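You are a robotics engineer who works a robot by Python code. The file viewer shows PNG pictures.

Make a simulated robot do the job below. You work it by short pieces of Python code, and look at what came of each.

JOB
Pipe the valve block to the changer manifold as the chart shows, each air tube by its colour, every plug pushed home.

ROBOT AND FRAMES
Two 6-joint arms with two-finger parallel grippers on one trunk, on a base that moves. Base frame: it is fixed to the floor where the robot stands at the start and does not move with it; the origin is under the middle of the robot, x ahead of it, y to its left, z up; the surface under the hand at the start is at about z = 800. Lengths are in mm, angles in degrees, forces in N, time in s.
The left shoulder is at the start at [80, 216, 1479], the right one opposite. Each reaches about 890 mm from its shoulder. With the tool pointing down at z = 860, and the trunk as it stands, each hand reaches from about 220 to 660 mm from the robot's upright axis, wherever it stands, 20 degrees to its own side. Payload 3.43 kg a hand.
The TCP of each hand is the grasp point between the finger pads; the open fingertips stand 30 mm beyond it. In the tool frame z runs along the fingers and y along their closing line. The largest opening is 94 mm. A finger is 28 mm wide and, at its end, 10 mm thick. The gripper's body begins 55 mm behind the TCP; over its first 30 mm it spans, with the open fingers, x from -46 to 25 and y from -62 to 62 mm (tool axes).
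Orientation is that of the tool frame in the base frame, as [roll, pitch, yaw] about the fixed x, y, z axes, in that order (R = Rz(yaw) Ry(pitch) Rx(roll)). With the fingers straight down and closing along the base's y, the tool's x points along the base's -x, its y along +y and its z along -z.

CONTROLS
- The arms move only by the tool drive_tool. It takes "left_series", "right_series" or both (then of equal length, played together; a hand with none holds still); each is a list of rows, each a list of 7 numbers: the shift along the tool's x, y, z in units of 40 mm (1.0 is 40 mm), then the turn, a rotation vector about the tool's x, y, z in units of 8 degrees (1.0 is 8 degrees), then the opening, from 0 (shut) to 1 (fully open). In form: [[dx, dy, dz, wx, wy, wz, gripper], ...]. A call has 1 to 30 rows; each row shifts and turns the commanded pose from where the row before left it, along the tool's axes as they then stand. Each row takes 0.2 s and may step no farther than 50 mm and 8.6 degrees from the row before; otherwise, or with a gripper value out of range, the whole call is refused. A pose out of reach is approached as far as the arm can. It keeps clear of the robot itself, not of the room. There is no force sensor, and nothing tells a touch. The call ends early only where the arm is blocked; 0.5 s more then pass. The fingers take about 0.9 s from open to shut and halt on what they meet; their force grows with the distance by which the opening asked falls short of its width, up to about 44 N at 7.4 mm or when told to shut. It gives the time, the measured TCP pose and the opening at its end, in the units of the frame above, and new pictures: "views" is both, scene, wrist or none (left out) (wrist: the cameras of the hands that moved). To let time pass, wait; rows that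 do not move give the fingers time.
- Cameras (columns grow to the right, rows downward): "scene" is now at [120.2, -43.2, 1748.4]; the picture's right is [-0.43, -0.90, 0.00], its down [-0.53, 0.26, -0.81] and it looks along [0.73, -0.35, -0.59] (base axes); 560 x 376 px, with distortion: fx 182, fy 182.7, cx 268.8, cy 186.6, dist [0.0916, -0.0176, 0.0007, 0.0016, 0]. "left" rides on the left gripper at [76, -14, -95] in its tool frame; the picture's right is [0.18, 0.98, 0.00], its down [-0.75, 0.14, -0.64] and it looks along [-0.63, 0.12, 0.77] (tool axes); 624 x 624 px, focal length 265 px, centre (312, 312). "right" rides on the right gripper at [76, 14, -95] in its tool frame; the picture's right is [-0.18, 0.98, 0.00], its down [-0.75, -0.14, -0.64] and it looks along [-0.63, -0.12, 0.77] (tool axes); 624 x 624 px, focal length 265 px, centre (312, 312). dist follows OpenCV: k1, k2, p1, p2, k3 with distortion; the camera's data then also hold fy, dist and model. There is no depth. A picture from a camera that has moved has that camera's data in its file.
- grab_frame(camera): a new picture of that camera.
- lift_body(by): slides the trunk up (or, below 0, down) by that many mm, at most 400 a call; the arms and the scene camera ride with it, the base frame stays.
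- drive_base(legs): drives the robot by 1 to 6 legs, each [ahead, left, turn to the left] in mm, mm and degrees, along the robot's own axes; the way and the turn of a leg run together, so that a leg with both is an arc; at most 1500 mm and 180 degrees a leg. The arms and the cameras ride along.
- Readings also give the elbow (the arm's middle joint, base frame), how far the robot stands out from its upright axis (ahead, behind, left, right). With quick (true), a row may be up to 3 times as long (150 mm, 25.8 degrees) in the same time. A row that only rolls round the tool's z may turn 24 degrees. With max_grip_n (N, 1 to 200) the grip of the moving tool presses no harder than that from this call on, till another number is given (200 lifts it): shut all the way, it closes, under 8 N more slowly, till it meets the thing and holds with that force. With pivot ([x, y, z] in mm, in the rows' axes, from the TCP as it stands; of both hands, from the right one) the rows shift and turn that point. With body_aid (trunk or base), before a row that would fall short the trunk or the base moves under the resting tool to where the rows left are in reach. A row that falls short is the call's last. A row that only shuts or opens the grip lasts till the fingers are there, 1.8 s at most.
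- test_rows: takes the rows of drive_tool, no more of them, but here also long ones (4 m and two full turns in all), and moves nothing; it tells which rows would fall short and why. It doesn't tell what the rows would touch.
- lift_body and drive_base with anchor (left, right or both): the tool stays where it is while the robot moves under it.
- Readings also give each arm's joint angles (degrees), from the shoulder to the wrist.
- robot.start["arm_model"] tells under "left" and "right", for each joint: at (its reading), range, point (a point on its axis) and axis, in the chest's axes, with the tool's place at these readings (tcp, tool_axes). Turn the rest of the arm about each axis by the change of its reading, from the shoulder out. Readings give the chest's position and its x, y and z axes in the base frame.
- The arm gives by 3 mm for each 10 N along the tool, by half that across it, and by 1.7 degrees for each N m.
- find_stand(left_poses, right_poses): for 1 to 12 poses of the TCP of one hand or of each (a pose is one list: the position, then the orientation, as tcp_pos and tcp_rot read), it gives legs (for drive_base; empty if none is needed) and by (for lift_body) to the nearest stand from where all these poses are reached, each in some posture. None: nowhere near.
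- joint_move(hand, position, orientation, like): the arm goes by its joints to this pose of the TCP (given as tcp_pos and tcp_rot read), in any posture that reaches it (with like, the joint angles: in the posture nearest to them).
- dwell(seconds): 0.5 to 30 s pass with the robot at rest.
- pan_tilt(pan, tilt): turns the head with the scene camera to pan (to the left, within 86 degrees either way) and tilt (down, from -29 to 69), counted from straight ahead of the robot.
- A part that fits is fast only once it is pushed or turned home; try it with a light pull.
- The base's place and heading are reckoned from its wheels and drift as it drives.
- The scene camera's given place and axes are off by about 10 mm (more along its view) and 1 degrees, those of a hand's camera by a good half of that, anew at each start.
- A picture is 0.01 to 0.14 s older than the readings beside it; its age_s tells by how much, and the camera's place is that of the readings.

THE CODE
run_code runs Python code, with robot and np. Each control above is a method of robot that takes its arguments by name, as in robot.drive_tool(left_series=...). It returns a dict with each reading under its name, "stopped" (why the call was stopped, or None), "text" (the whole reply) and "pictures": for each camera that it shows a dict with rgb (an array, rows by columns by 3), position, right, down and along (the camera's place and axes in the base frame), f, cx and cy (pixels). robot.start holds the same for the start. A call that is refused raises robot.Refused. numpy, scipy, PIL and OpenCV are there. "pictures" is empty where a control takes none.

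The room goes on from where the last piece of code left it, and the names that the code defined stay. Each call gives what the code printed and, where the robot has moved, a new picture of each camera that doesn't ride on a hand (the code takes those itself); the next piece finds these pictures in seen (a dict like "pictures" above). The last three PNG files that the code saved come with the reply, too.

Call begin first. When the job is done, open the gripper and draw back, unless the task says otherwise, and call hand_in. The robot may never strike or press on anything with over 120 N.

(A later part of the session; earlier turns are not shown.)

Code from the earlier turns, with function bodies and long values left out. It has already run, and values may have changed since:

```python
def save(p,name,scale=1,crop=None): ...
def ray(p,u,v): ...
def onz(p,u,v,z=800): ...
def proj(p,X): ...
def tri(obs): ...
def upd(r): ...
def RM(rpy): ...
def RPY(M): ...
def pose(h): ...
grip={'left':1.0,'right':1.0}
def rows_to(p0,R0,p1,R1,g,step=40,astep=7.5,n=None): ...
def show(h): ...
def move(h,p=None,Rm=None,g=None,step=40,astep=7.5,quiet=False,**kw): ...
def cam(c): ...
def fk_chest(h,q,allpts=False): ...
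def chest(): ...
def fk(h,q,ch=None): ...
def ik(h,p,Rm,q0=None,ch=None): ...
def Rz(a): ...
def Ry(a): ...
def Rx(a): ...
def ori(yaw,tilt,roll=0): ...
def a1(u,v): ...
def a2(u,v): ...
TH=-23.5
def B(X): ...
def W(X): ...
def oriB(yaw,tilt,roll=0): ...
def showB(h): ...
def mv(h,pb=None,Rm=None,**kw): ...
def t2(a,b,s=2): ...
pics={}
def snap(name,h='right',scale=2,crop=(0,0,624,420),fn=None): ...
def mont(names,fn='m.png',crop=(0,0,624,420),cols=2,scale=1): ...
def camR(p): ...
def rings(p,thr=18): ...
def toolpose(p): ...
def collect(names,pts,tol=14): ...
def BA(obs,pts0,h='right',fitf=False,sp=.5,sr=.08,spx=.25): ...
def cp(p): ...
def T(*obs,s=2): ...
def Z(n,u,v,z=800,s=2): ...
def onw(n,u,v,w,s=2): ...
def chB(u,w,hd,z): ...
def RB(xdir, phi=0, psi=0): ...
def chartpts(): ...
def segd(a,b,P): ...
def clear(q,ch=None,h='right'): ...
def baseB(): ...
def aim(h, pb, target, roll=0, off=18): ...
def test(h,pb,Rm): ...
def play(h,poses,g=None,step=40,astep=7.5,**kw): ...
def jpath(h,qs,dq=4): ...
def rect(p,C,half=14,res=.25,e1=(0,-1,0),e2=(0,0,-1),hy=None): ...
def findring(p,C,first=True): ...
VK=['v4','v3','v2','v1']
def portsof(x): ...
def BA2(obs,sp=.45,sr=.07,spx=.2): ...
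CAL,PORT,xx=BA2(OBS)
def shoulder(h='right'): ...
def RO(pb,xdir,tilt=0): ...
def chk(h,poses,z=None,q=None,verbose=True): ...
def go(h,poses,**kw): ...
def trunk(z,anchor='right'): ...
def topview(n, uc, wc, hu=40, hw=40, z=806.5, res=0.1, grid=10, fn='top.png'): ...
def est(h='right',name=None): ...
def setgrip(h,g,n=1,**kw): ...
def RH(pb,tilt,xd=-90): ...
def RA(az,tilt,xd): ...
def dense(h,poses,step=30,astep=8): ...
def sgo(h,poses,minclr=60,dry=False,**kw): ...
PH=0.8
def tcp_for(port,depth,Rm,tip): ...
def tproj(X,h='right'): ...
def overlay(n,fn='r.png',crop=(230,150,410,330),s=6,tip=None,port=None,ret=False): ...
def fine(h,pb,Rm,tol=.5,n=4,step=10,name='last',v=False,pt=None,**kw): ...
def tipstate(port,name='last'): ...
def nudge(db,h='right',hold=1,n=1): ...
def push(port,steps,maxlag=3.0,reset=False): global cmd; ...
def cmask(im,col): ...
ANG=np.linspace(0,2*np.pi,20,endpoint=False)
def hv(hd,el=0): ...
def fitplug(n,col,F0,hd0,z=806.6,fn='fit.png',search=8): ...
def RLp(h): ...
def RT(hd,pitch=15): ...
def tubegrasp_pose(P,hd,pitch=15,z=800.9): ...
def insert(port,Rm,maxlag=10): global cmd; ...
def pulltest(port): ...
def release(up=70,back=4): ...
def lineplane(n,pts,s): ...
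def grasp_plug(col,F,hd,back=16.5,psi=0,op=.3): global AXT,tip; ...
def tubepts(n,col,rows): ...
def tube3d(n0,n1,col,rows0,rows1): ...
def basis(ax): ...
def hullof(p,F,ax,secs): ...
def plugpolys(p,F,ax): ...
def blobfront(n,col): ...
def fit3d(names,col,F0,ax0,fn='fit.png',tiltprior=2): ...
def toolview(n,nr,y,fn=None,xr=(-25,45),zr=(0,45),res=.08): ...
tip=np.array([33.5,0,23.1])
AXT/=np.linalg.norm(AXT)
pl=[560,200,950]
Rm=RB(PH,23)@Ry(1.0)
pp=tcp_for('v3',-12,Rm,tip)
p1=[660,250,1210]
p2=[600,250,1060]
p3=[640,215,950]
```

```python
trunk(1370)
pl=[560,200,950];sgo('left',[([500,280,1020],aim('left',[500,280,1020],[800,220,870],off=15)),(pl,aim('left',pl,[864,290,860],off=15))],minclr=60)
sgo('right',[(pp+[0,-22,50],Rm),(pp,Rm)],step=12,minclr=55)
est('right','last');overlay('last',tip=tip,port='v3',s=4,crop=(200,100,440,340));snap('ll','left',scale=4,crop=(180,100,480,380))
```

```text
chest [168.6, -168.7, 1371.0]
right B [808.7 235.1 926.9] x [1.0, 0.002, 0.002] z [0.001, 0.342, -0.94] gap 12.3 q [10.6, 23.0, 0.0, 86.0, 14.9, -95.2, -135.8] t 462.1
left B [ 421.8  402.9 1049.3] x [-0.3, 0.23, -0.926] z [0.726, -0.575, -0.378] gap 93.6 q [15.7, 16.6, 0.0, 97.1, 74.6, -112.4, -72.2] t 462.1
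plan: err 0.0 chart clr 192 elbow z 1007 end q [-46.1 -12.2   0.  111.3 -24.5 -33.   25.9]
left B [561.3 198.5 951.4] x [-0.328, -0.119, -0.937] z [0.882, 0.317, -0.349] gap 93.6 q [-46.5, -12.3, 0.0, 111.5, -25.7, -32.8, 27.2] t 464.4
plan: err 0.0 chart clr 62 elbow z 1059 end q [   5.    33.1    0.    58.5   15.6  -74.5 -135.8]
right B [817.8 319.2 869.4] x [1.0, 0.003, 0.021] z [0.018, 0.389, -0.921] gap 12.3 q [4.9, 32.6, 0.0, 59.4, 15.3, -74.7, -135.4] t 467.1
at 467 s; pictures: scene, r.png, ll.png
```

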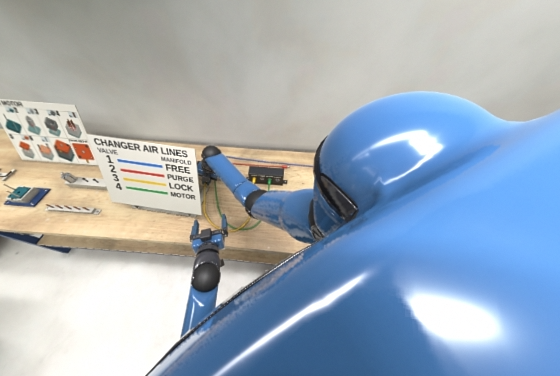

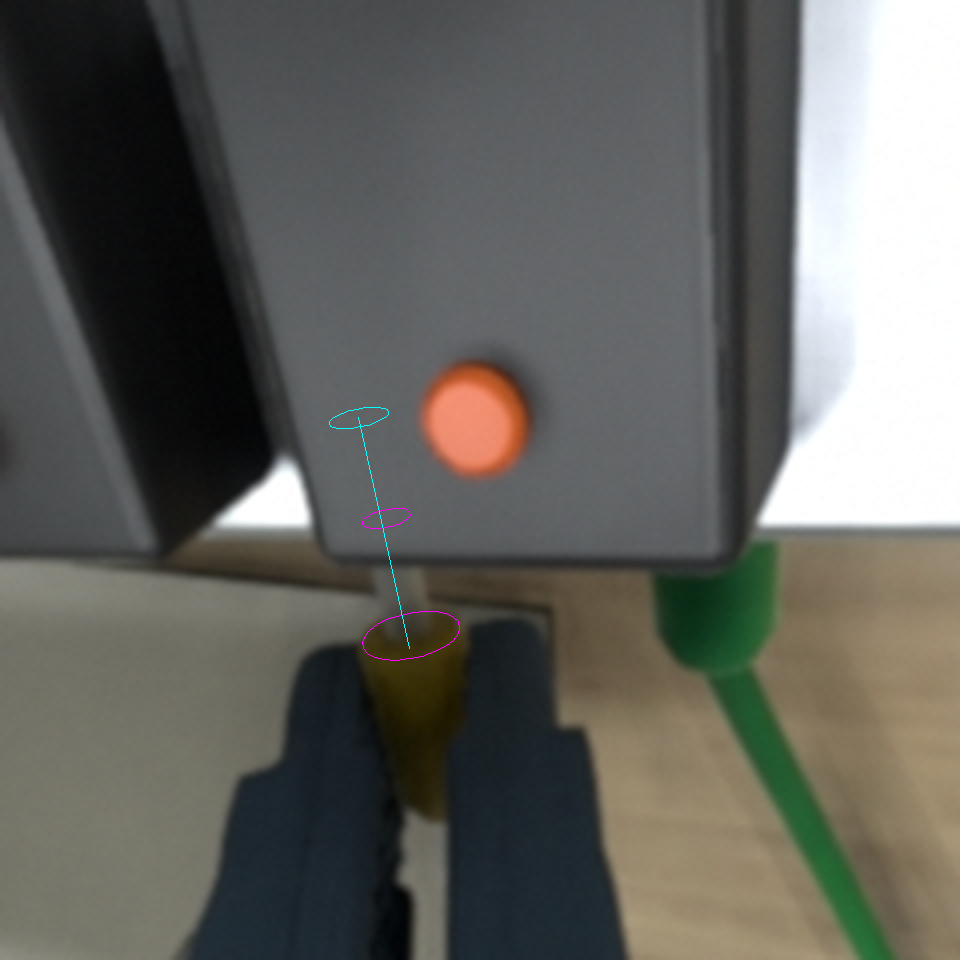

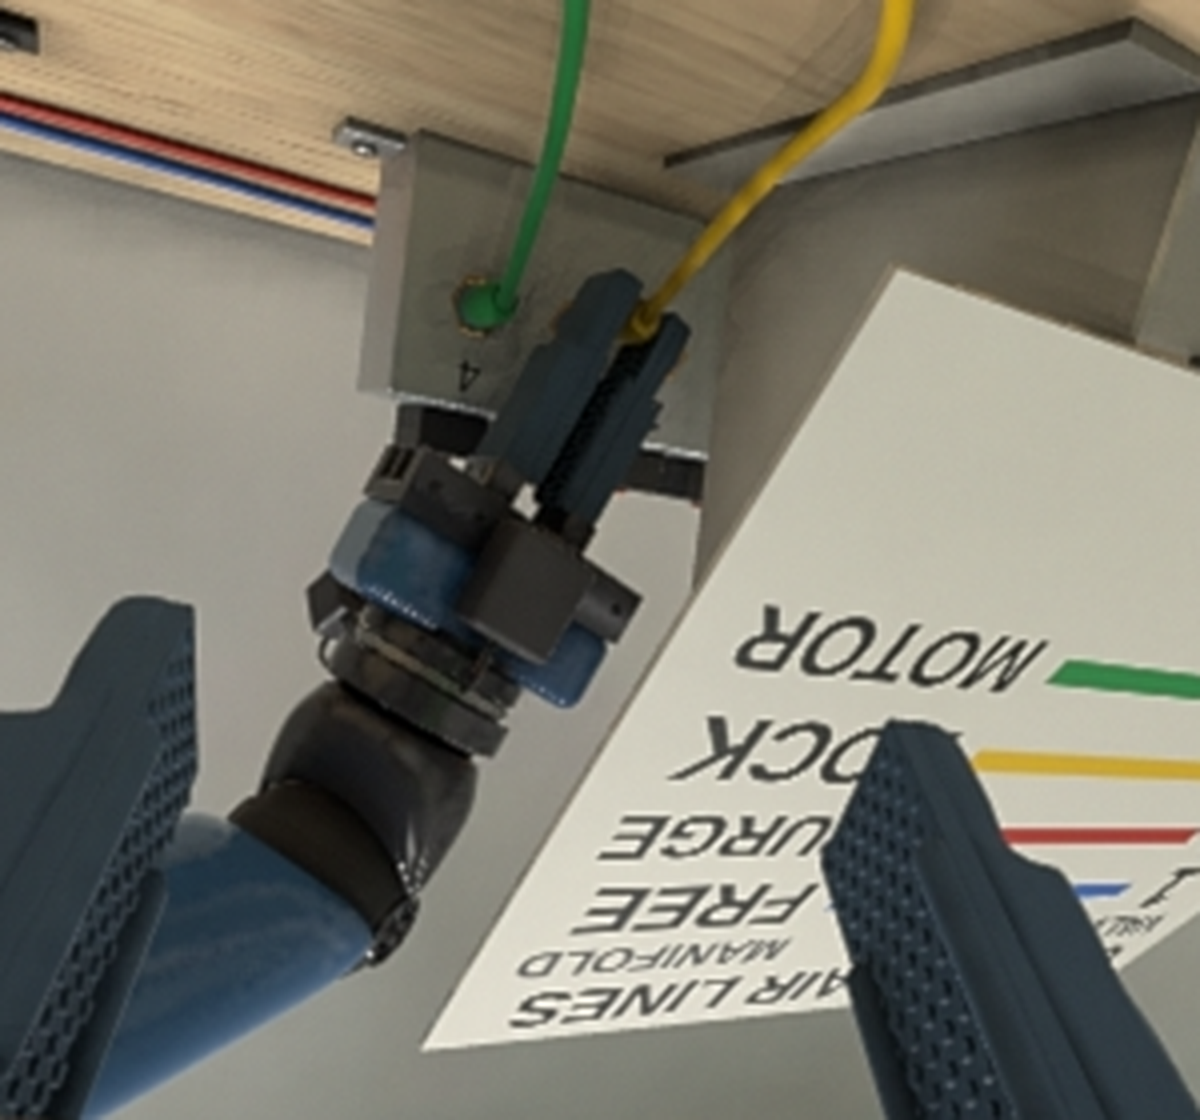

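```python
pics['sol']=pics['last']
for z in (900,904,908): print(z,Z('sol',200+475/4,100+420/4,z,1),Z('sol',200+335/4,100+560/4,z,1),Z('sol',200+735/4,100+565/4,z,1))
for z in (882,885): print(z,Z('sol',200+900/4,100+533/4,z,1))
ok=insert('v3',Rm)
if ok: push('v3',[1.5],maxlag=11)
```

```text
900 [879.8 291.8 900. ] [870.6 303.9 900. ] [871.  276.4 900. ]
904 [881.2 290.  904. ] [872.5 301.2 904. ] [873.  275.6 904. ]
908 [882.5 288.1 908. ] [874.5 298.6 908. ] [874.9 274.8 908. ]
882 [865.1 268.5 882. ]
885 [866.5 268.3 885. ]
fine [825.3 320.8 870.6] err [ 0.4 -0.6 -0.3] 0.42 gap 12.3
cmd -2.4 tip [-1.1  1.1  0.4] ang [-0.2  0.1] lag -1.2 gap 12.3
cmd -0.4 tip [-1.1  0.4  0.4] ang [-0.2  0.1] lag 0.7 gap 12.3
cmd 1.6 tip [1.6 0.8 1.5] ang [-0.2  0.2] lag 0.1 gap 12.3
cmd 3.6 tip [4.1 0.8 0.1] ang [-0.3  0.2] lag -0.4 gap 12.3
cmd 5.6 tip [4.6 0.  1.3] ang [-0.1 -0. ] lag 1.0 gap 12.3
cmd 7.6 tip [ 5.  -0.1  1.2] ang [-0.1 -0.1] lag 2.6 gap 12.3
cmd 9.6 tip [9.  0.  0.1] ang [-0.1 -0.1] lag 0.6 gap 12.3
cmd 11.6 tip [ 9.2 -0.1  1. ] ang [-0.  -0.2] lag 2.4 gap 12.3
cmd 13.6 tip [10.6  0.2  0.8] ang [-0.1 -0.2] lag 3.0 gap 12.3
cmd 15.6 tip [11.   0.3  0.8] ang [ 0.  -0.3] lag 4.7 gap 12.3
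cmd 17.6 tip [11.7 -0.6  0.5] ang [ 0.1 -0.5] lag 6.0 gap 12.3
cmd 19.6 tip [15.8 -0.7  0.5] ang [ 0.1 -0.3] lag 3.9 gap 12.3
cmd 21.6 tip [16.1 -0.2 -0.4] ang [ 0.1 -0.3] lag 5.5 gap 12.3
cmd 23.6 tip [16.1 -0.2 -0.4] ang [ 0.1 -0.4] lag 7.6 gap 12.3
home
cmd 25.1 tip [16.4 -0.1 -0.4] ang [ 0.2 -0.5] lag 8.8 gap 12.3
at 479 s; pictures: scene
```

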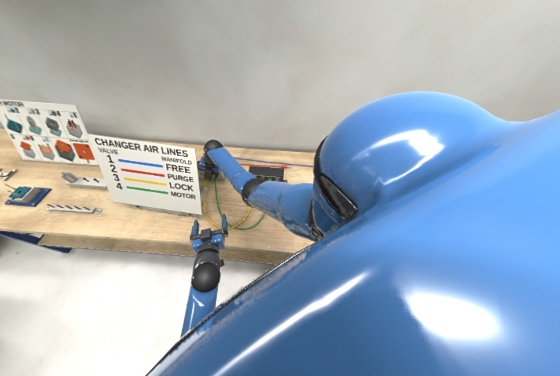

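```python
d=pulltest('v3');assert d>-1.8
release(up=75)
snap('ll','left',scale=4,crop=(180,100,480,380))
grip['right']=.8
pr=[835,190,960];sgo('right',[([835,220,990],RB(-20,18)),(pr,RB(-90)@Ry(-30))],minclr=60)
snap('rr',scale=2)
```

```text
cmd 22.3 tip [16.3 -0.4  0.5] ang [ 0.1 -0.5] lag 6.0 gap 12.3
cmd 19.5 tip [16.4 -0.3  0.2] ang [ 0.1 -0.2] lag 3.1 gap 12.3
cmd 16.6 tip [16.  -0.4 -0.5] ang [-0.1 -0. ] lag 0.6 gap 12.3
cmd 13.8 tip [16.5  0.1  0.4] ang [-0.3  0.3] lag -2.7 gap 12.3
moved on pull 0.1
cmd 16.0 tip [16.4  0.1  0.3] ang [-0.2  0.3] lag -0.5 gap 12.3
gap 23.1
plan: err 0.0 chart clr 82 elbow z 1043 end q [ 19.8  20.    0.   93.7  25.2 -96.1 -51.4]
right B [834.7 189.  961.5] x [0.002, -0.866, -0.5] z [-0.008, 0.5, -0.866] gap 75.3 q [20.0, 20.0, 0.0, 94.0, 25.6, -96.9, -51.5] t 487.1
at 487 s; pictures: scene, ll.png, rr.png
```

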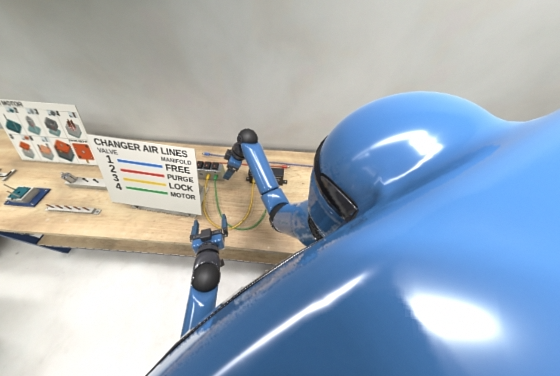

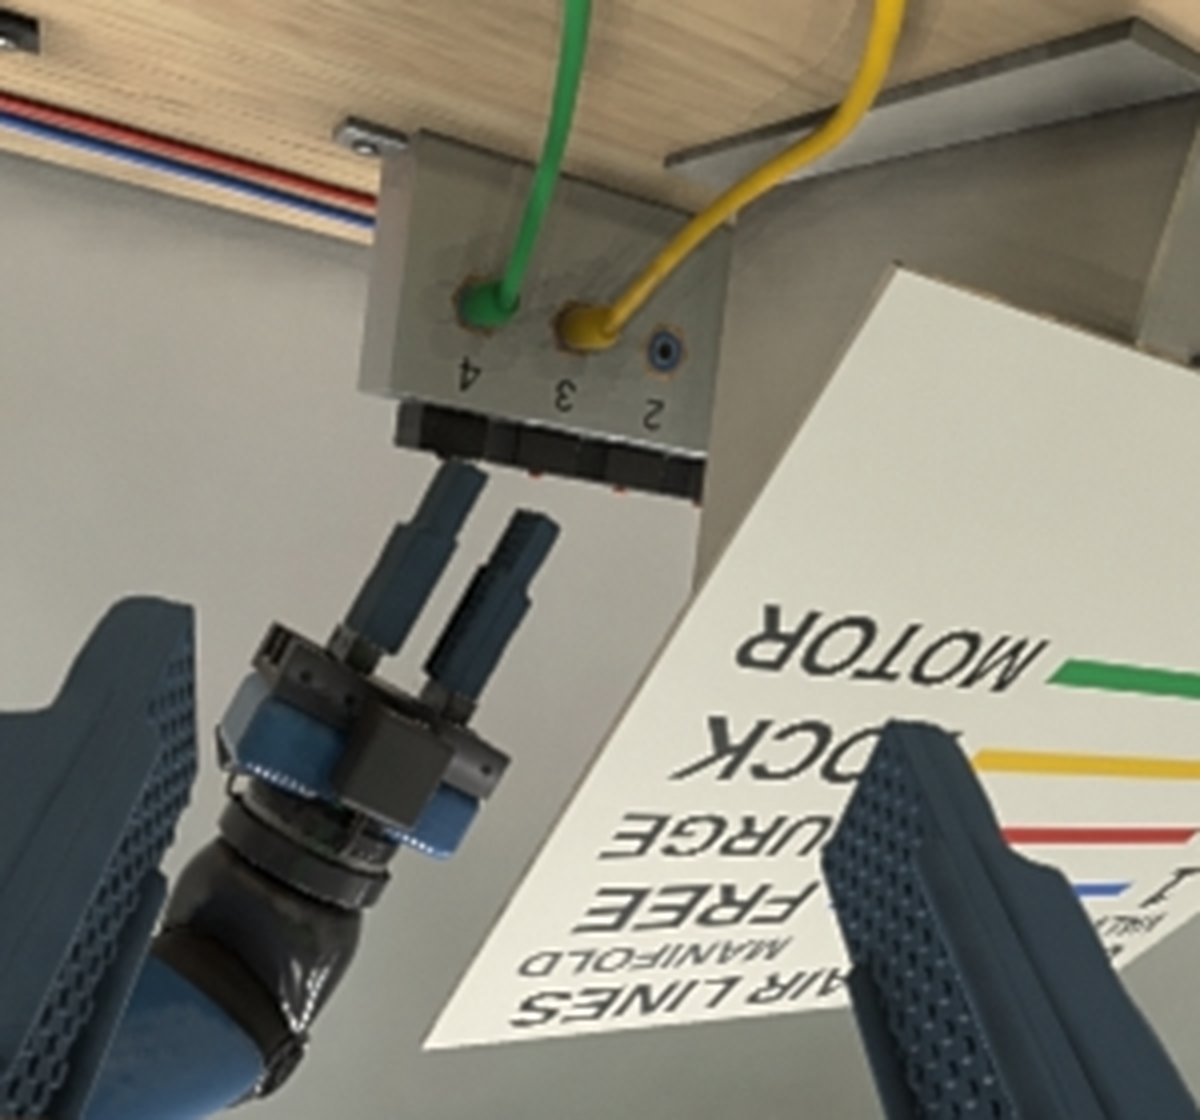

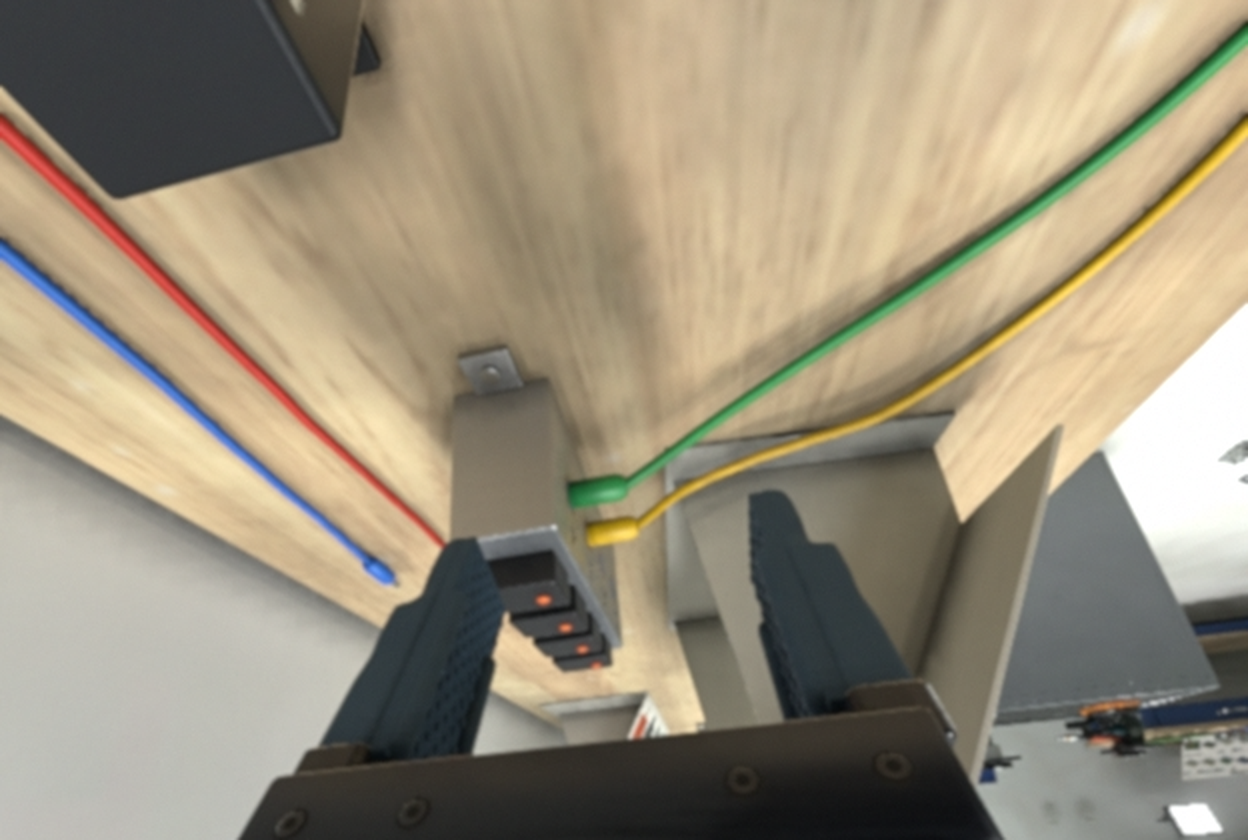

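```python
pics['m0']=pics['rr'];grip['right']=1
pr=[850,170,1010];sgo('right',[(pr,aim('right',pr,[790,350,930],off=12))],minclr=65);upd(robot.dwell(seconds=.5));snap('m1')
pr=[760,150,1010];sgo('right',[(pr,aim('right',pr,[800,350,930],off=12))],minclr=65);upd(robot.dwell(seconds=.5));snap('m2')
```

```text
plan: err 0.0 chart clr 159 elbow z 1039 end q [ 34.8  19.6   0.   82.5  71.9 -90.4 -77.4]
right B [ 850.1  168.6 1007.4] x [0.071, -0.292, -0.954] z [-0.217, 0.929, -0.301] gap 94.0 q [35.0, 19.4, 0.0, 82.7, 72.1, -90.3, -77.6] t 488.7
plan: err 0.0 chart clr 180 elbow z 1007 end q [ 27.4  -9.4   0.  117.5  56.8 -60.3 -56.5]
right B [ 761.8  150.4 1011.9] x [-0.084, -0.285, -0.955] z [0.261, 0.918, -0.297] gap 94.0 q [27.4, -9.1, 0.0, 118.0, 56.6, -60.7, -55.6] t 490.6
at 491 s; pictures: scene, m1.png, m2.png
```

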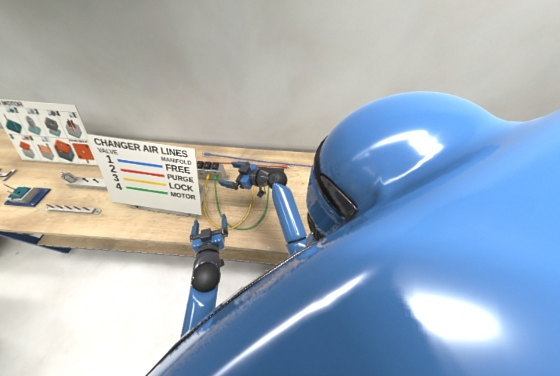

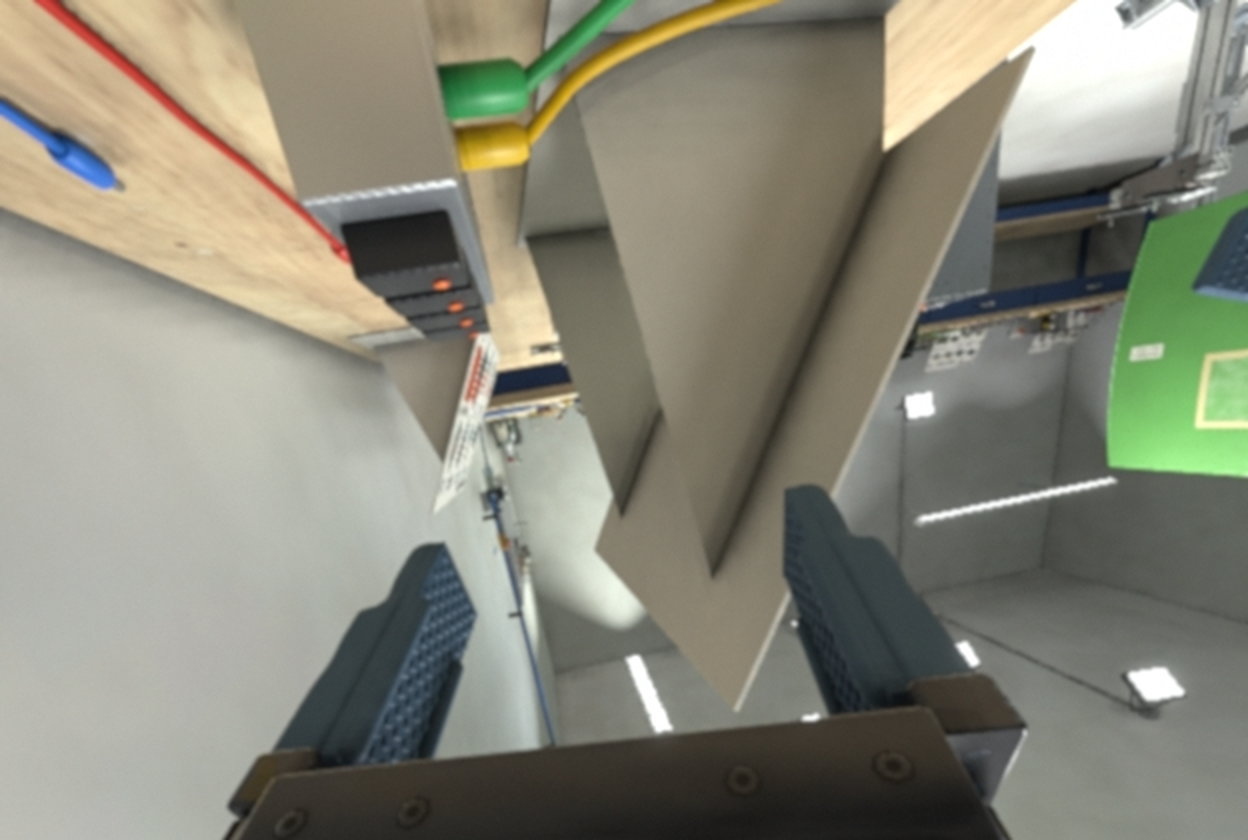

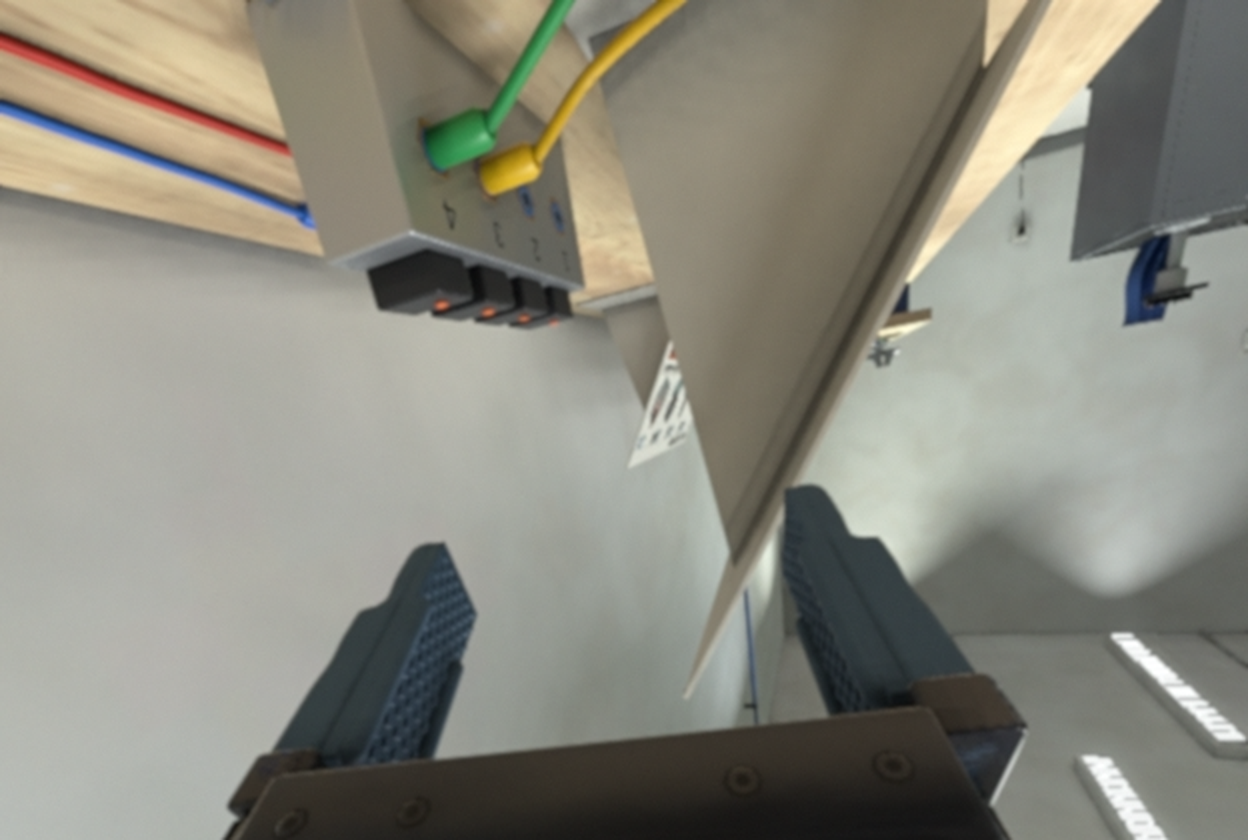

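```python
apex=T(('m1',713,576),('m2',735,563));print('apex',apex)
cb=T(('m1',577,93),('m2',600,77),('m0',688,512));print('cheek bottom',cb)
ctr=T(('m1',737,710),('m2',686,699));print('chart top right',ctr)
print('chart br',T(('m1',1034,47),('m0',1060,426)))
print('button4',T(('m1',443,286),('m2',442,305),('m0',544,601)))
print('sol4 top front right',T(('m1',459,260),('m2',476,297),('m0',565,580)))
print('sol4 top back right',T(('m1',356,277),('m2',380,309)))
print('block top front right',T(('m1',456,180),('m2',412,231),('m0',555,525)))
print(T(('m1',660,400),('m2',680,365)))
```

```text
apex (array([ 764.9,  360.6, 1065.6]), [0.16, 0.16])
cheek bottom (array([805.8, 360.6, 822.2]), [0.51, 4.57, 5.01])
chart top right (array([ 784.1,  279.8, 1114.9]), [0.51, 0.51])
chart br (array([630.2, 295.3, 851.7]), [0.64, 0.64])
button4 (array([880.9, 291.3, 905.1]), [0.8, 0.42, 0.76])
sol4 top front right (array([871.2, 300.6, 896.9]), [3.08, 7.2, 4.45])
sol4 top back right (array([909.1, 280.5, 901.2]), [0.99, 0.99])
block top front right (array([866.5, 261.7, 883.6]), [0.94, 0.59, 0.48])
(array([785.1, 357.9, 953. ]), [4.52, 4.52])
at 491 s; pictures: none, as the robot has not moved
```

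```python
def grid(a,b,c):
    return np.array(np.meshgrid(a,b,c)).reshape(3,-1).T
ar=np.arange
OB={}
zz_=ar(805,1066,2.);OB['cheek']=np.vstack([np.c_[812-.18*(zz_-805)-du,np.full_like(zz_,w),zz_] for du in (0,4,8,14,22,32) for w in (358.5,364)])
s_=np.linspace(0,1,100)[:,None];OB['board']=np.vstack([np.array([637,287+dw,853])*(1-s_)+np.array([787,279+dw,1116])*s_+[dw*.045,0,0] for dw in ar(0,200,5.)])
blk=np.vstack([grid([0],ar(260,440,2.),ar(860,884.1,2)),grid(ar(0,50,2.),ar(260,440,2.),[884])]);blk[:,0]+=866.3-(blk[:,1]-260)*.012;OB['block']=blk
so=[]
for k in VK:
    w=PORT[k][1]+1;du=-(w-290)*.012
    so+=[grid([872+du],ar(w-14,w+14.1,2),ar(884,903.1,1.9)),grid(ar(872+du,912,2),ar(w-14,w+14.1,2),[903]),grid([878+du,881+du,884+du],[w-3,w,w+3],[906])]
OB['sol']=np.vstack(so)
def plugcloud(k): return np.vstack([PORT[k]+[-s,6.6*np.cos(a),6.6*np.sin(a)] for s in ar(0,31,3) for a in ANG])
def handdist(P,gap):
    # P in tool frame -> dict part: min distance
    def box(lo,hi): return np.linalg.norm(np.maximum(np.maximum(np.array(lo)-P,P-np.array(hi)),0),axis=1).min()
    def cyl(r,z0,z1): return np.hypot(np.maximum(np.hypot(P[:,0],P[:,1])-r,0),np.maximum(np.maximum(z0-P[:,2],P[:,2]-z1),0)).min()
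    g=gap/2
    return dict(tip=box([-14,-g-10,2],[14,g+10,30]),fing=box([-15,-g-16,-55],[15,g+16,2]),rail=box([-22,-51,-75],[22,51,-54]),blue=box([-25,-51,-108],[25,51,-75]),back=box([-46,-18,-110],[-25,18,-72]),cyl=min(cyl(42,-137,-108),cyl(38,-190,-137)),ball=np.linalg.norm(P-[0,0,-205],axis=1).min()-43,cam=np.linalg.norm(P-[92,18,-113],axis=1).min()-22)
def clearance(pb,Rm,gap=12.6,plugs=('v3','v4'),z=None,q0=[0,40,0,55,20,-80,-130]):
    ob=dict(OB);ob['plugs']=np.vstack([plugcloud(k) for k in plugs]);Rb=Rz(-TH)@Rm;out={}
    for k,X in ob.items():
        d=handdist((X-pb)@Rb,gap);j=min(d,key=d.get);out[k]='%s %.1f'%(j,d[j])
    c,C=chest();ch=(np.array([c[0],c[1],z or c[2]]),C);q,e=ik('right',W(pb),Rm,q0,ch);pts=np.array([B(x) for x in fk('right',q,ch)[2]])
    out['forearm']=round(segd(pts[4],pts[5],OB['board'])-42);out['ik']=round(e,1);out['j']=np.round(q[[3,5,6]]).tolist();return out
def inhand(psi,back=16.5):
    # table pick with pitch psi
    Rg=RB(0)@Ry(-psi);F=np.array([0,0,806.6]);c=F-(back-14)*hv(0);c[2]=801.6;pg=c-B(Rg@np.array([14,0,30.]));Rb=Rz(-TH)@Rg
    return Rb.T@(F+[16,0,0]-pg),Rb.T@hv(0)
for psi,back in ((0,17),(3,18.5)):
    tp,axx=inhand(psi,back);print('psi',psi,tp)
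    for port,phi,dep in [('v1',42,-3),('v1',42,3),('v1',42,9),('v1',36,9),('v1',30,9),('v1',30,17),('v1',26,17),('v2',25,-3),('v2',25,17)]:
        Rm_=RB(PH,phi)@Ry(-psi);print(' ',port,phi,dep,clearance(tcp_for(port,dep,Rm_,tp),Rm_,z=1280))
```

```text
psi 0 [33.  0. 25.]
  v1 42 -3 {'cheek': 'back 2.0', 'board': 'ball 44.3', 'block': 'blue 14.1', 'sol': 'cam 16.2', 'plugs': 'rail 20.3', 'forearm': 41, 'ik': 0.0, 'j': [61.0, -68.0, -138.0]}
  v1 42 3 {'cheek': 'back 2.0', 'board': 'ball 49.3', 'block': 'blue 9.0', 'sol': 'blue 12.6', 'plugs': 'rail 20.3', 'forearm': 45, 'ik': 0.0, 'j': [59.0, -68.0, -139.0]}
  v1 42 9 {'cheek': 'back 4.8', 'board': 'ball 54.2', 'block': 'rail 3.7', 'sol': 'blue 6.6', 'plugs': 'rail 20.3', 'forearm': 48, 'ik': 0.0, 'j': [58.0, -67.0, -139.0]}
  v1 36 9 {'cheek': 'back 4.4', 'board': 'ball 43.4', 'block': 'rail 3.7', 'sol': 'blue 7.0', 'plugs': 'rail 28.2', 'forearm': 32, 'ik': 0.0, 'j': [55.0, -71.0, -136.0]}
  v1 30 9 {'cheek': 'back 4.3', 'board': 'ball 35.8', 'block': 'rail 9.5', 'sol': 'rail 9.7', 'plugs': 'rail 36.5', 'forearm': 15, 'ik': 0.0, 'j': [51.0, -74.0, -134.0]}
  v1 30 17 {'cheek': 'back 12.1', 'board': 'ball 42.8', 'block': 'fing 2.8', 'sol': 'rail 1.7', 'plugs': 'rail 36.5', 'forearm': 20, 'ik': 0.0, 'j': [48.0, -73.0, -135.0]}
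  v1 26 17 {'cheek': 'back 12.2', 'board': 'ball 38.3', 'block': 'fing 2.8', 'sol': 'rail 1.8', 'plugs': 'rail 42.0', 'forearm': 9, 'ik': 0.0, 'j': [44.0, -74.0, -134.0]}
  v2 25 -3 {'cheek': 'tip 7.4', 'board': 'ball 22.1', 'block': 'rail 22.4', 'sol': 'rail 21.8', 'plugs': 'fing 8.4', 'forearm': 17, 'ik': 0.0, 'j': [62.0, -84.0, -132.0]}
  v2 25 17 {'cheek': 'back 20.7', 'board': 'ball 39.3', 'block': 'fing 2.8', 'sol': 'rail 1.8', 'plugs': 'fing 8.4', 'forearm': 30, 'ik': 0.0, 'j': [57.0, -82.0, -134.0]}
psi 3 [34.2  0.  23.9]
  v1 42 -3 {'cheek': 'back 3.8', 'board': 'ball 53.2', 'block': 'blue 10.4', 'sol': 'blue 13.8', 'plugs': 'rail 19.8', 'forearm': 48, 'ik': 0.0, 'j': [58.0, -70.0, -140.0]}
  v1 42 3 {'cheek': 'back 4.7', 'board': 'ball 58.2', 'block': 'rail 6.1', 'sol': 'blue 7.8', 'plugs': 'rail 19.8', 'forearm': 51, 'ik': 0.0, 'j': [56.0, -69.0, -141.0]}
  v1 42 9 {'cheek': 'back 9.5', 'board': 'ball 63.2', 'block': 'rail 0.1', 'sol': 'blue 1.9', 'plugs': 'rail 19.8', 'forearm': 55, 'ik': 0.0, 'j': [55.0, -69.0, -142.0]}
  v1 36 9 {'cheek': 'back 8.8', 'board': 'ball 52.6', 'block': 'rail 0.8', 'sol': 'blue 3.0', 'plugs': 'rail 27.8', 'forearm': 38, 'ik': 0.0, 'j': [52.0, -72.0, -139.0]}
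  v1 30 9 {'cheek': 'back 8.7', 'board': 'ball 45.0', 'block': 'rail 8.3', 'sol': 'rail 6.1', 'plugs': 'rail 36.0', 'forearm': 21, 'ik': 0.0, 'j': [47.0, -75.0, -136.0]}
  v1 30 17 {'cheek': 'back 16.6', 'board': 'ball 52.0', 'block': 'fing 1.3', 'sol': 'rail 0.0', 'plugs': 'rail 36.4', 'forearm': 25, 'ik': 0.0, 'j': [44.0, -74.0, -137.0]}
  v1 26 17 {'cheek': 'back 16.6', 'board': 'ball 47.5', 'block': 'fing 1.5', 'sol': 'rail 0.0', 'plugs': 'rail 41.9', 'forearm': 14, 'ik': 0.0, 'j': [39.0, -75.0, -136.0]}
  v2 25 -3 {'cheek': 'tip 6.2', 'board': 'ball 31.2', 'block': 'rail 20.1', 'sol': 'rail 18.7', 'plugs': 'fing 8.5', 'forearm': 24, 'ik': 0.0, 'j': [60.0, -85.0, -133.0]}
  v2 25 17 {'cheek': 'back 24.7', 'board': 'ball 48.5', 'block': 'fing 1.6', 'sol': 'rail 0.0', 'plugs': 'fing 8.7', 'forearm': 36, 'ik': 0.0, 'j': [54.0, -83.0, -136.0]}
at 491 s; pictures: none, as the robot has not moved
```

```python
sgo('left',[([480,280,1040],aim('left',[480,280,1040],[800,100,870],off=15))],minclr=60)
grip['right']=.35
p1=[850,50,1020];p2=[1000,-200,950]
sgo('right',[(p1,RO(p1,-100,30)),(p2,RO(p2,-92,5)),([1013,-235,880],RB(-92))])
trunk(1340)
est('right','rr');F,hd=fitplug('rr','blue',[1013,-249],-92,fn='fit0.png')
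grasp_plug('blue',F,hd,back=17);overlay('g2',tip=tip,s=5)
```

```text
plan: err 0.0 chart clr 203 elbow z 1007 end q [ -3.5   1.5   0.  120.8  55.6 -95.4 -55.1]
left B [ 479.7  283.2 1040.1] x [-0.473, 0.239, -0.848] z [0.758, -0.381, -0.53] gap 93.6 q [-3.2, 1.8, 0.0, 120.6, 55.6, -95.8, -55.3] t 493.0
plan: err 0.0 chart clr 190 elbow z 1006 end q [ 59.4  39.6   0.   51.7   0.  -91.3 -95.7]
right B [1009.5 -236.4  882. ] x [-0.038, -0.999, -0.002] z [0.004, 0.002, -1.0] gap 32.5 q [59.5, 38.3, 0.0, 54.2, 0.1, -92.4, -95.6] t 497.1
chest [169.6, -169.3, 1342.4]
right B [1009.6 -236.3  881.9] x [-0.038, -0.999, -0.002] z [0.005, 0.002, -1.0] gap 32.5 q [59.5, 38.1, 0.0, 59.7, 0.1, -97.5, -95.5] t 498.2
left B [ 480.   281.9 1007.8] x [-0.473, 0.238, -0.848] z [0.757, -0.383, -0.53] gap 93.6 q [-3.3, 1.5, 0.0, 120.2, 55.4, -95.5, -55.6] t 498.2
plug blue front [1014.  -248.1] heading -92.3
fine [1014.1 -229.6  842.6] err [ 0.5 -1.5 -1. ] 0.21 gap 28.8
fine [1015.6 -232.7  832. ] err [-0.9  1.6 -0.4] 0.18 gap 28.8
plug blue front [1014.7 -248.8] heading -92.5
gap 12.3
tip in tool [32.1  0.4 25.3] [32.2  0.5 24.9] [1.0, 0.005, -0.001]
at 503 s; pictures: scene, fit0.png, fit.png, r.png
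```

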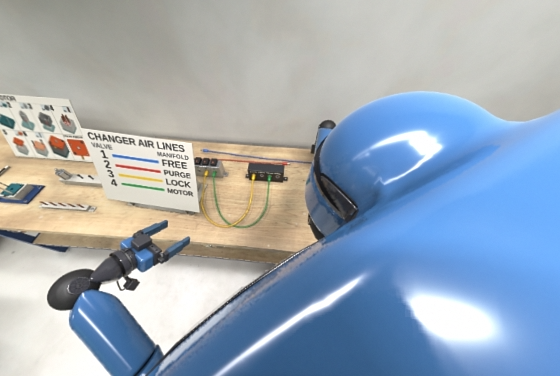

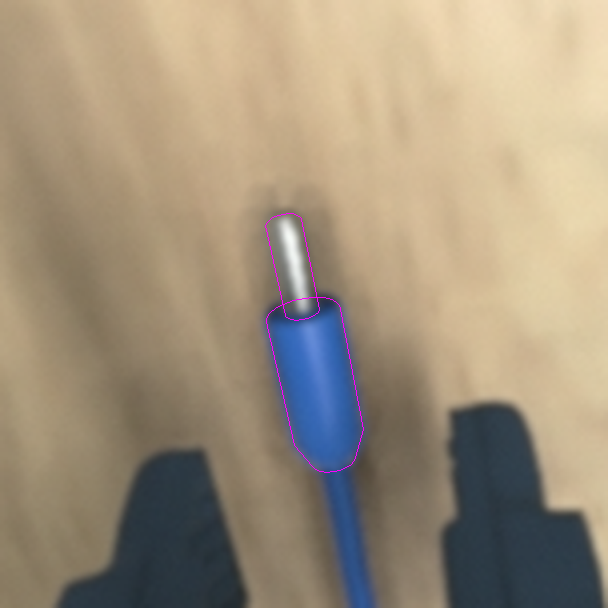

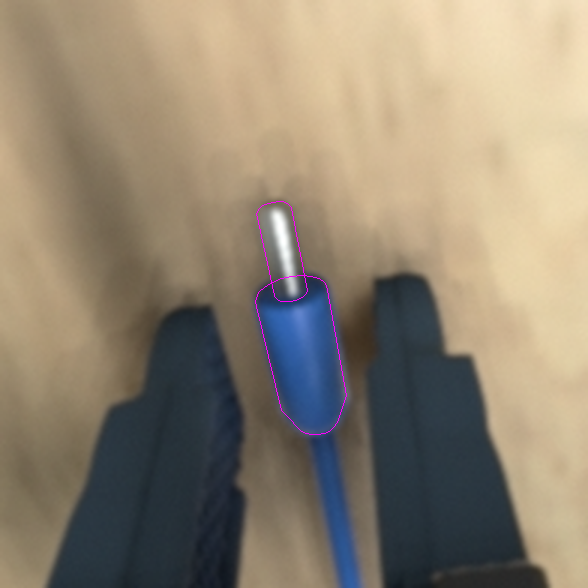

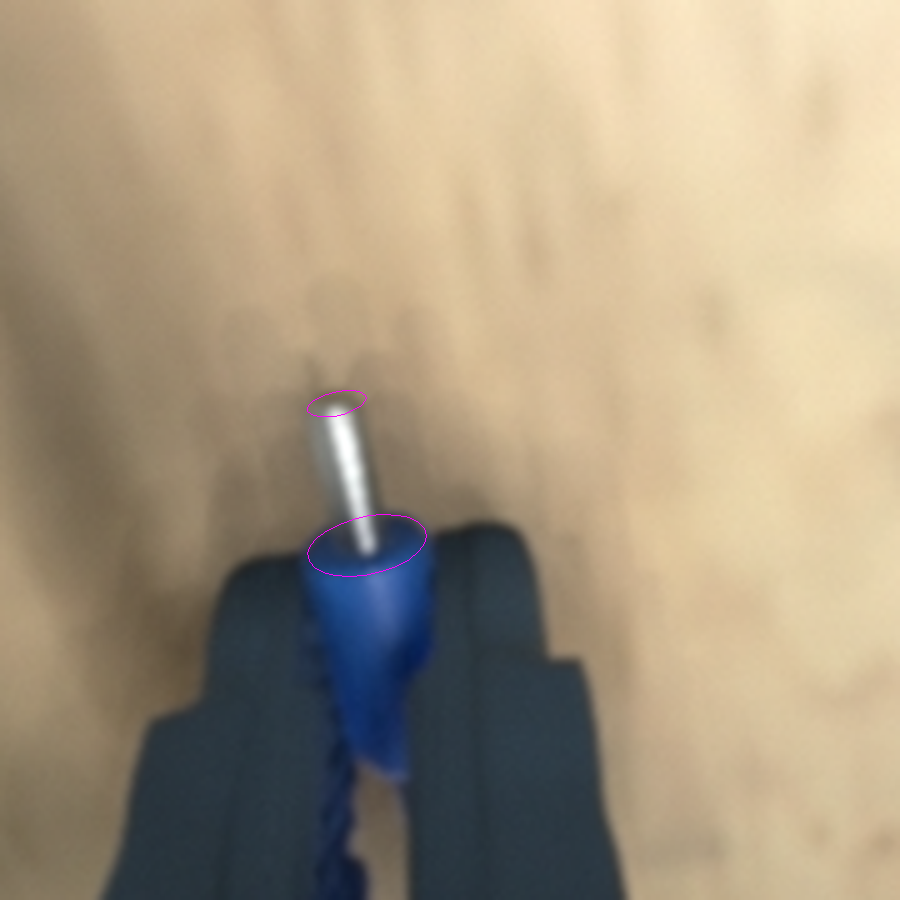

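```python
p1=[1030,-230,920];p2=[1040,-150,1060]
sgo('right',[(p1,RO(p1,-90,5)),(p2,RO(p2,-90,30))],step=25)
trunk(1490,None)
path=[(p,RH(p,t)) for p,t in [([1040,-60,1380],60),([1025,0,1530],85)]]
sgo('right',path,step=20)
sgo('right',[([940,10,1540],RA(42,85,-62)),([875,-15,1540],RA(55,88,-40))],step=12,astep=3)
def RU(hd,tilt=90): return oriB(hd,tilt,180)
for hd_ in (-45,-60,-75):
    Rl=RU(hd_);pb=np.array([812,68,1075])-22*B(Rl[:,2])
    for z in (1490,1400):
        c,C=chest();ch=(np.array([c[0],c[1],z]),C);q,e=ik('left',W(pb),Rl,[-30,30,0,60,90,-60,90],ch);print(hd_,z,q,round(e,1),clear(q,ch,'left')[:2])
chk('right',[(B(pose('right')[0]),pose('right')[1])],1400)
pl=[600,200,1080];sgo('left',[(pl,oriB(-30,75))]);upd(robot.dwell(seconds=2));est('left','h0')
pl=[640,110,1080];sgo('left',[(pl,oriB(-10,75))]);upd(robot.dwell(seconds=1));est('left','h1')
mont(['h0','h1'],scale=1.2)
```

```text
plan: err 0.0 chart clr 433 elbow z 1060 end q [  50.9   33.3    0.    97.    -0.  -100.4  -89.2]
right B [1038.7 -147.  1058. ] x [0.003, -1.0, -0.003] z [0.498, 0.005, -0.867] gap 12.3 q [50.6, 33.2, 0.0, 97.1, -0.3, -100.4, -89.1] t 505.5
chest [169.8, -169.2, 1485.7]
right B [1038.4 -147.6 1205.2] x [0.003, -1.0, -0.003] z [0.498, 0.005, -0.867] gap 12.3 q [50.7, 33.5, 0.0, 97.4, -0.3, -101.1, -89.2] t 507.8
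left B [ 479.8  282.4 1155.6] x [-0.474, 0.236, -0.848] z [0.757, -0.383, -0.53] gap 93.6 q [-3.3, 1.8, 0.0, 120.8, 55.4, -96.0, -54.9] t 507.8
plan: err 0.0 chart clr 412 elbow z 1203 end q [ 36.5  44.2   0.  120.2   0.  -79.4 -74.8]
right B [1025.    -0.2 1531.2] x [0.232, -0.937, -0.261] z [0.962, 0.261, -0.084] gap 12.3 q [36.7, 44.5, 0.0, 120.1, 0.3, -79.5, -74.9] t 512.0
plan: err 0.0 chart clr 425 elbow z 1232 end q [ 56.2  40.1   0.  136.6  59.4 -90.3 -87.9]
right B [ 873.4  -15.5 1540.4] x [0.814, -0.574, -0.087] z [0.574, 0.818, -0.035] gap 12.3 q [56.4, 40.2, 0.0, 136.8, 59.6, -90.4, -87.7] t 515.9
-45 1490 [-39.8  47.8   0.   12.5 107.6 -59.6  55.9] 11.2 (np.float64(125.72262306670687), np.float64(120.8104571983435))
-45 1400 [-39.5  37.1   0.   49.   92.5 -57.3  85.4] 0.0 (np.float64(110.6089689990909), np.float64(107.73389500130624))
-60 1490 [-38.   50.3   0.   12.5  96.5 -67.3  62.2] 42.4 (np.float64(118.7603511014549), np.float64(113.20715466046472))
-60 1400 [-37.3  56.4   0.   12.5  95.5 -73.7  68.2] 9.3 (np.float64(72.4427906686637), np.float64(70.8079799986578))
-75 1490 [-37.1  52.6   0.   12.5  88.3 -74.4  65.3] 76.4 (np.float64(116.71199877012405), np.float64(111.73528774055725))
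-75 1400 [-36.7  58.4   0.   12.5  88.9 -80.8  71. ] 45.9 (np.float64(73.66684396993061), np.float64(71.46823014107801))
[ 873.4  -15.5 1540.4] [ 56.4  55.9   0.  131.5  60.  -95.8 -78.5] err 0.0 clr 511 543 elbow [ 760.5 -183.7 1227.9]
plan: err 0.0 chart clr 199 elbow z 1123 end q [-21.6   3.3   0.   94.7  68.9 -63.9 -73. ]
left B [ 600.6  202.1 1082.1] x [-0.223, 0.128, -0.966] z [0.836, -0.485, -0.257] gap 93.6 q [-21.3, 3.6, 0.0, 94.7, 68.9, -64.4, -72.9] t 518.3
plan: err 0.0 chart clr 201 elbow z 1122 end q [-45.9  -1.9   0.  100.6  33.6 -28.4 -34.5]
left B [ 640.2  110.8 1077.7] x [-0.253, 0.045, -0.966] z [0.951, -0.17, -0.257] gap 93.6 q [-45.8, -1.9, 0.0, 100.1, 34.3, -28.1, -35.3] t 521.6
at 523 s; pictures: scene, m.png
```

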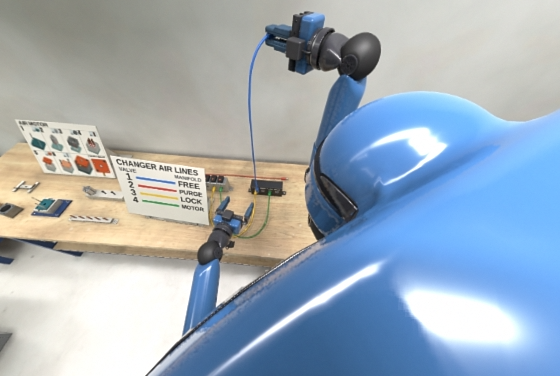

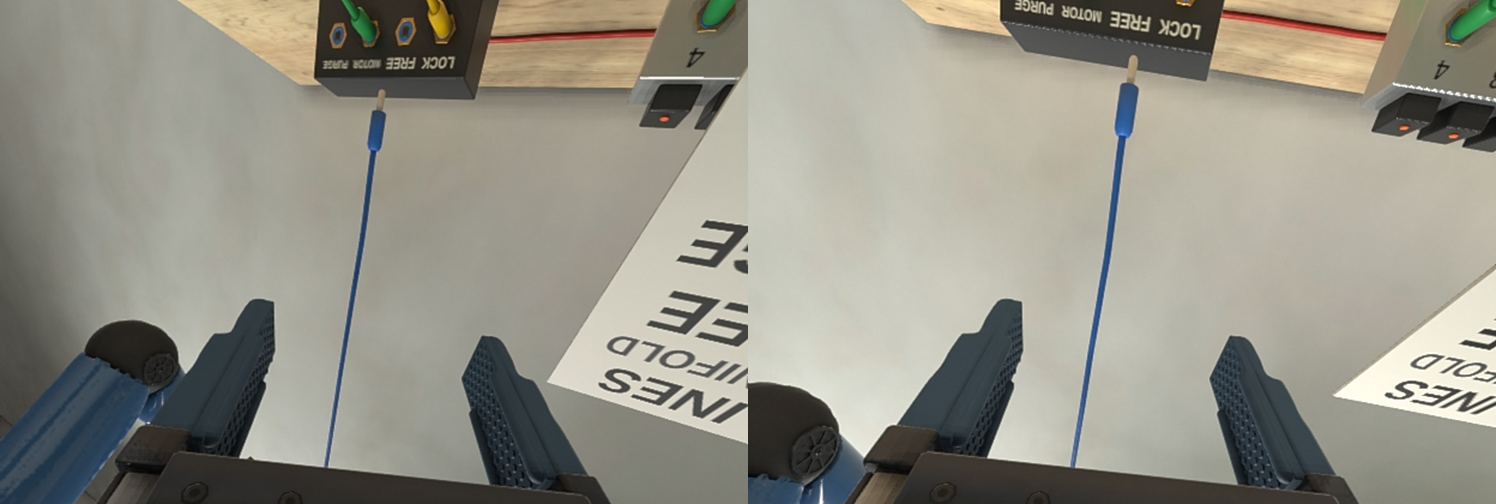

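```python
piv,e=T(('h0',374,152),('h1',1122-748,139),s=1.2);print('pivot',piv,e)
tp=tube3d('h0','h1','blue',range(140,300,25),range(120,385,1));print(tp)
trunk(1400,'both')
G=np.array([np.median(tp[2:,0]),np.median(tp[2:,1]),piv[2]+118]);print(G)
Rl=RU(-45,88);zl=B(Rl[:,2]);pre=G-110*zl
sgo('left',[([660,140,1085],oriB(-25,80,-60)),([700,145,1085],oriB(-35,85,-120)),(pre,Rl)],step=25,minclr=70)
upd(robot.dwell(seconds=1));est('left','h2');save(pics['h2'],'l.png',1.5,(0,0,624,420));print(proj(cp('h2'),W(G))*1.5)
```

```text
pivot [812.3  65.3 962. ] [0.23, 0.23]
[[ 810.6   66.1  976.2    0.1]
 [ 809.3   67.3 1002.3    0.2]
 [ 809.8   67.8 1029.8    0.2]
 [ 809.3   67.9 1059.4    0.1]
 [ 809.5   67.1 1091.7    0.1]
 [ 810.4   65.9 1127.3    0.2]
 [ 811.1   65.4 1165.6    0.2]]
chest [169.1, -167.9, 1405.3]
right B [ 873.6  -15.6 1540.1] x [0.814, -0.574, -0.085] z [0.573, 0.818, -0.037] gap 12.3 q [56.3, 55.0, 0.0, 132.0, 60.0, -95.5, -79.0] t 524.4
left B [ 640.   109.6 1078.1] x [-0.255, 0.045, -0.966] z [0.951, -0.171, -0.259] gap 93.6 q [-45.8, 0.1, 0.0, 112.7, 24.1, -40.8, -22.9] t 524.4
[ 809.8   67.1 1080. ]
plan: err 0.0 chart clr 114 elbow z 1044 end q [-31.4  27.1   0.   68.   85.5 -65.7  96.5]
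left B [ 732.9  145.6 1083. ] x [0.023, -0.023, 0.999] z [0.707, -0.707, -0.033] gap 93.6 q [-31.2, 27.2, 0.0, 67.9, 85.7, -65.8, 96.4] t 530.2
[474.4 342.3]
at 531 s; pictures: scene, l.png
```

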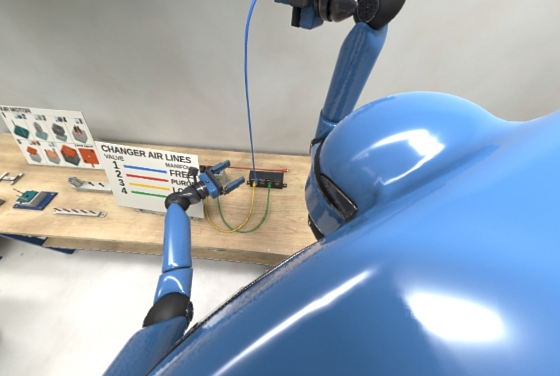

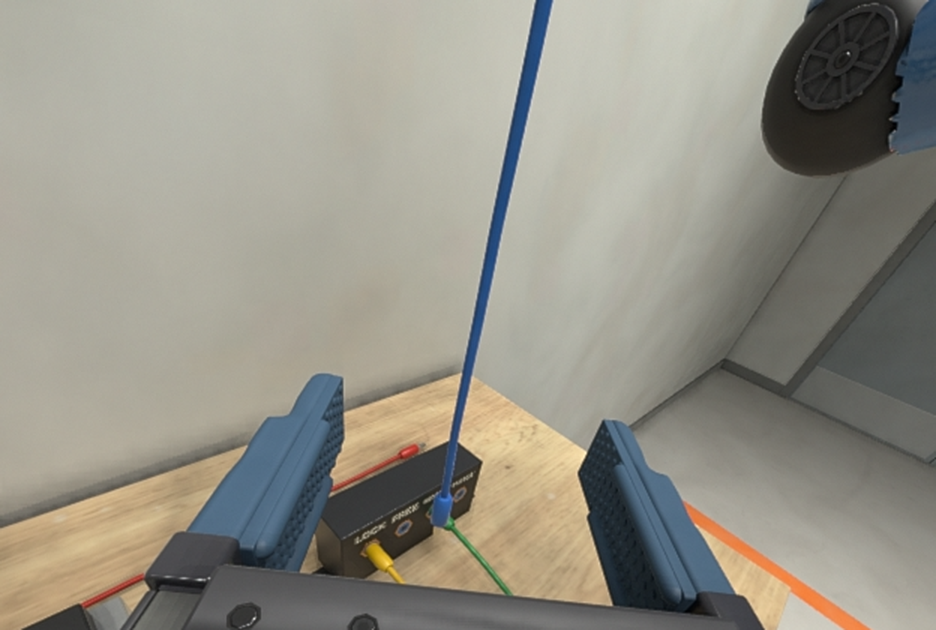

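```python
Rl=RU(-45,76);zl=B(Rl[:,2]);grip['left']=.5
sgo('left',[(G-70*zl,Rl),(G-19*zl,Rl)],step=15,minclr=70);upd(robot.dwell(seconds=.5));est('left','h3')
setgrip('left',0,2,max_grip_n=20);est('left','h4');mont(['h3','h4'],crop=(162,150,462,420),scale=2)
```

```text
plan: err 0.0 chart clr 120 elbow z 1107 end q [-40.4  36.5   0.   59.7  69.7 -59.5 106.1]
left B [ 796.8   80.  1085.9] x [0.173, -0.174, 0.969] z [0.686, -0.685, -0.245] gap 46.4 q [-40.4, 36.5, 0.0, 60.3, 69.1, -59.5, 106.8] t 533.2
gap 5.4
at 538 s; pictures: scene, m.png
```

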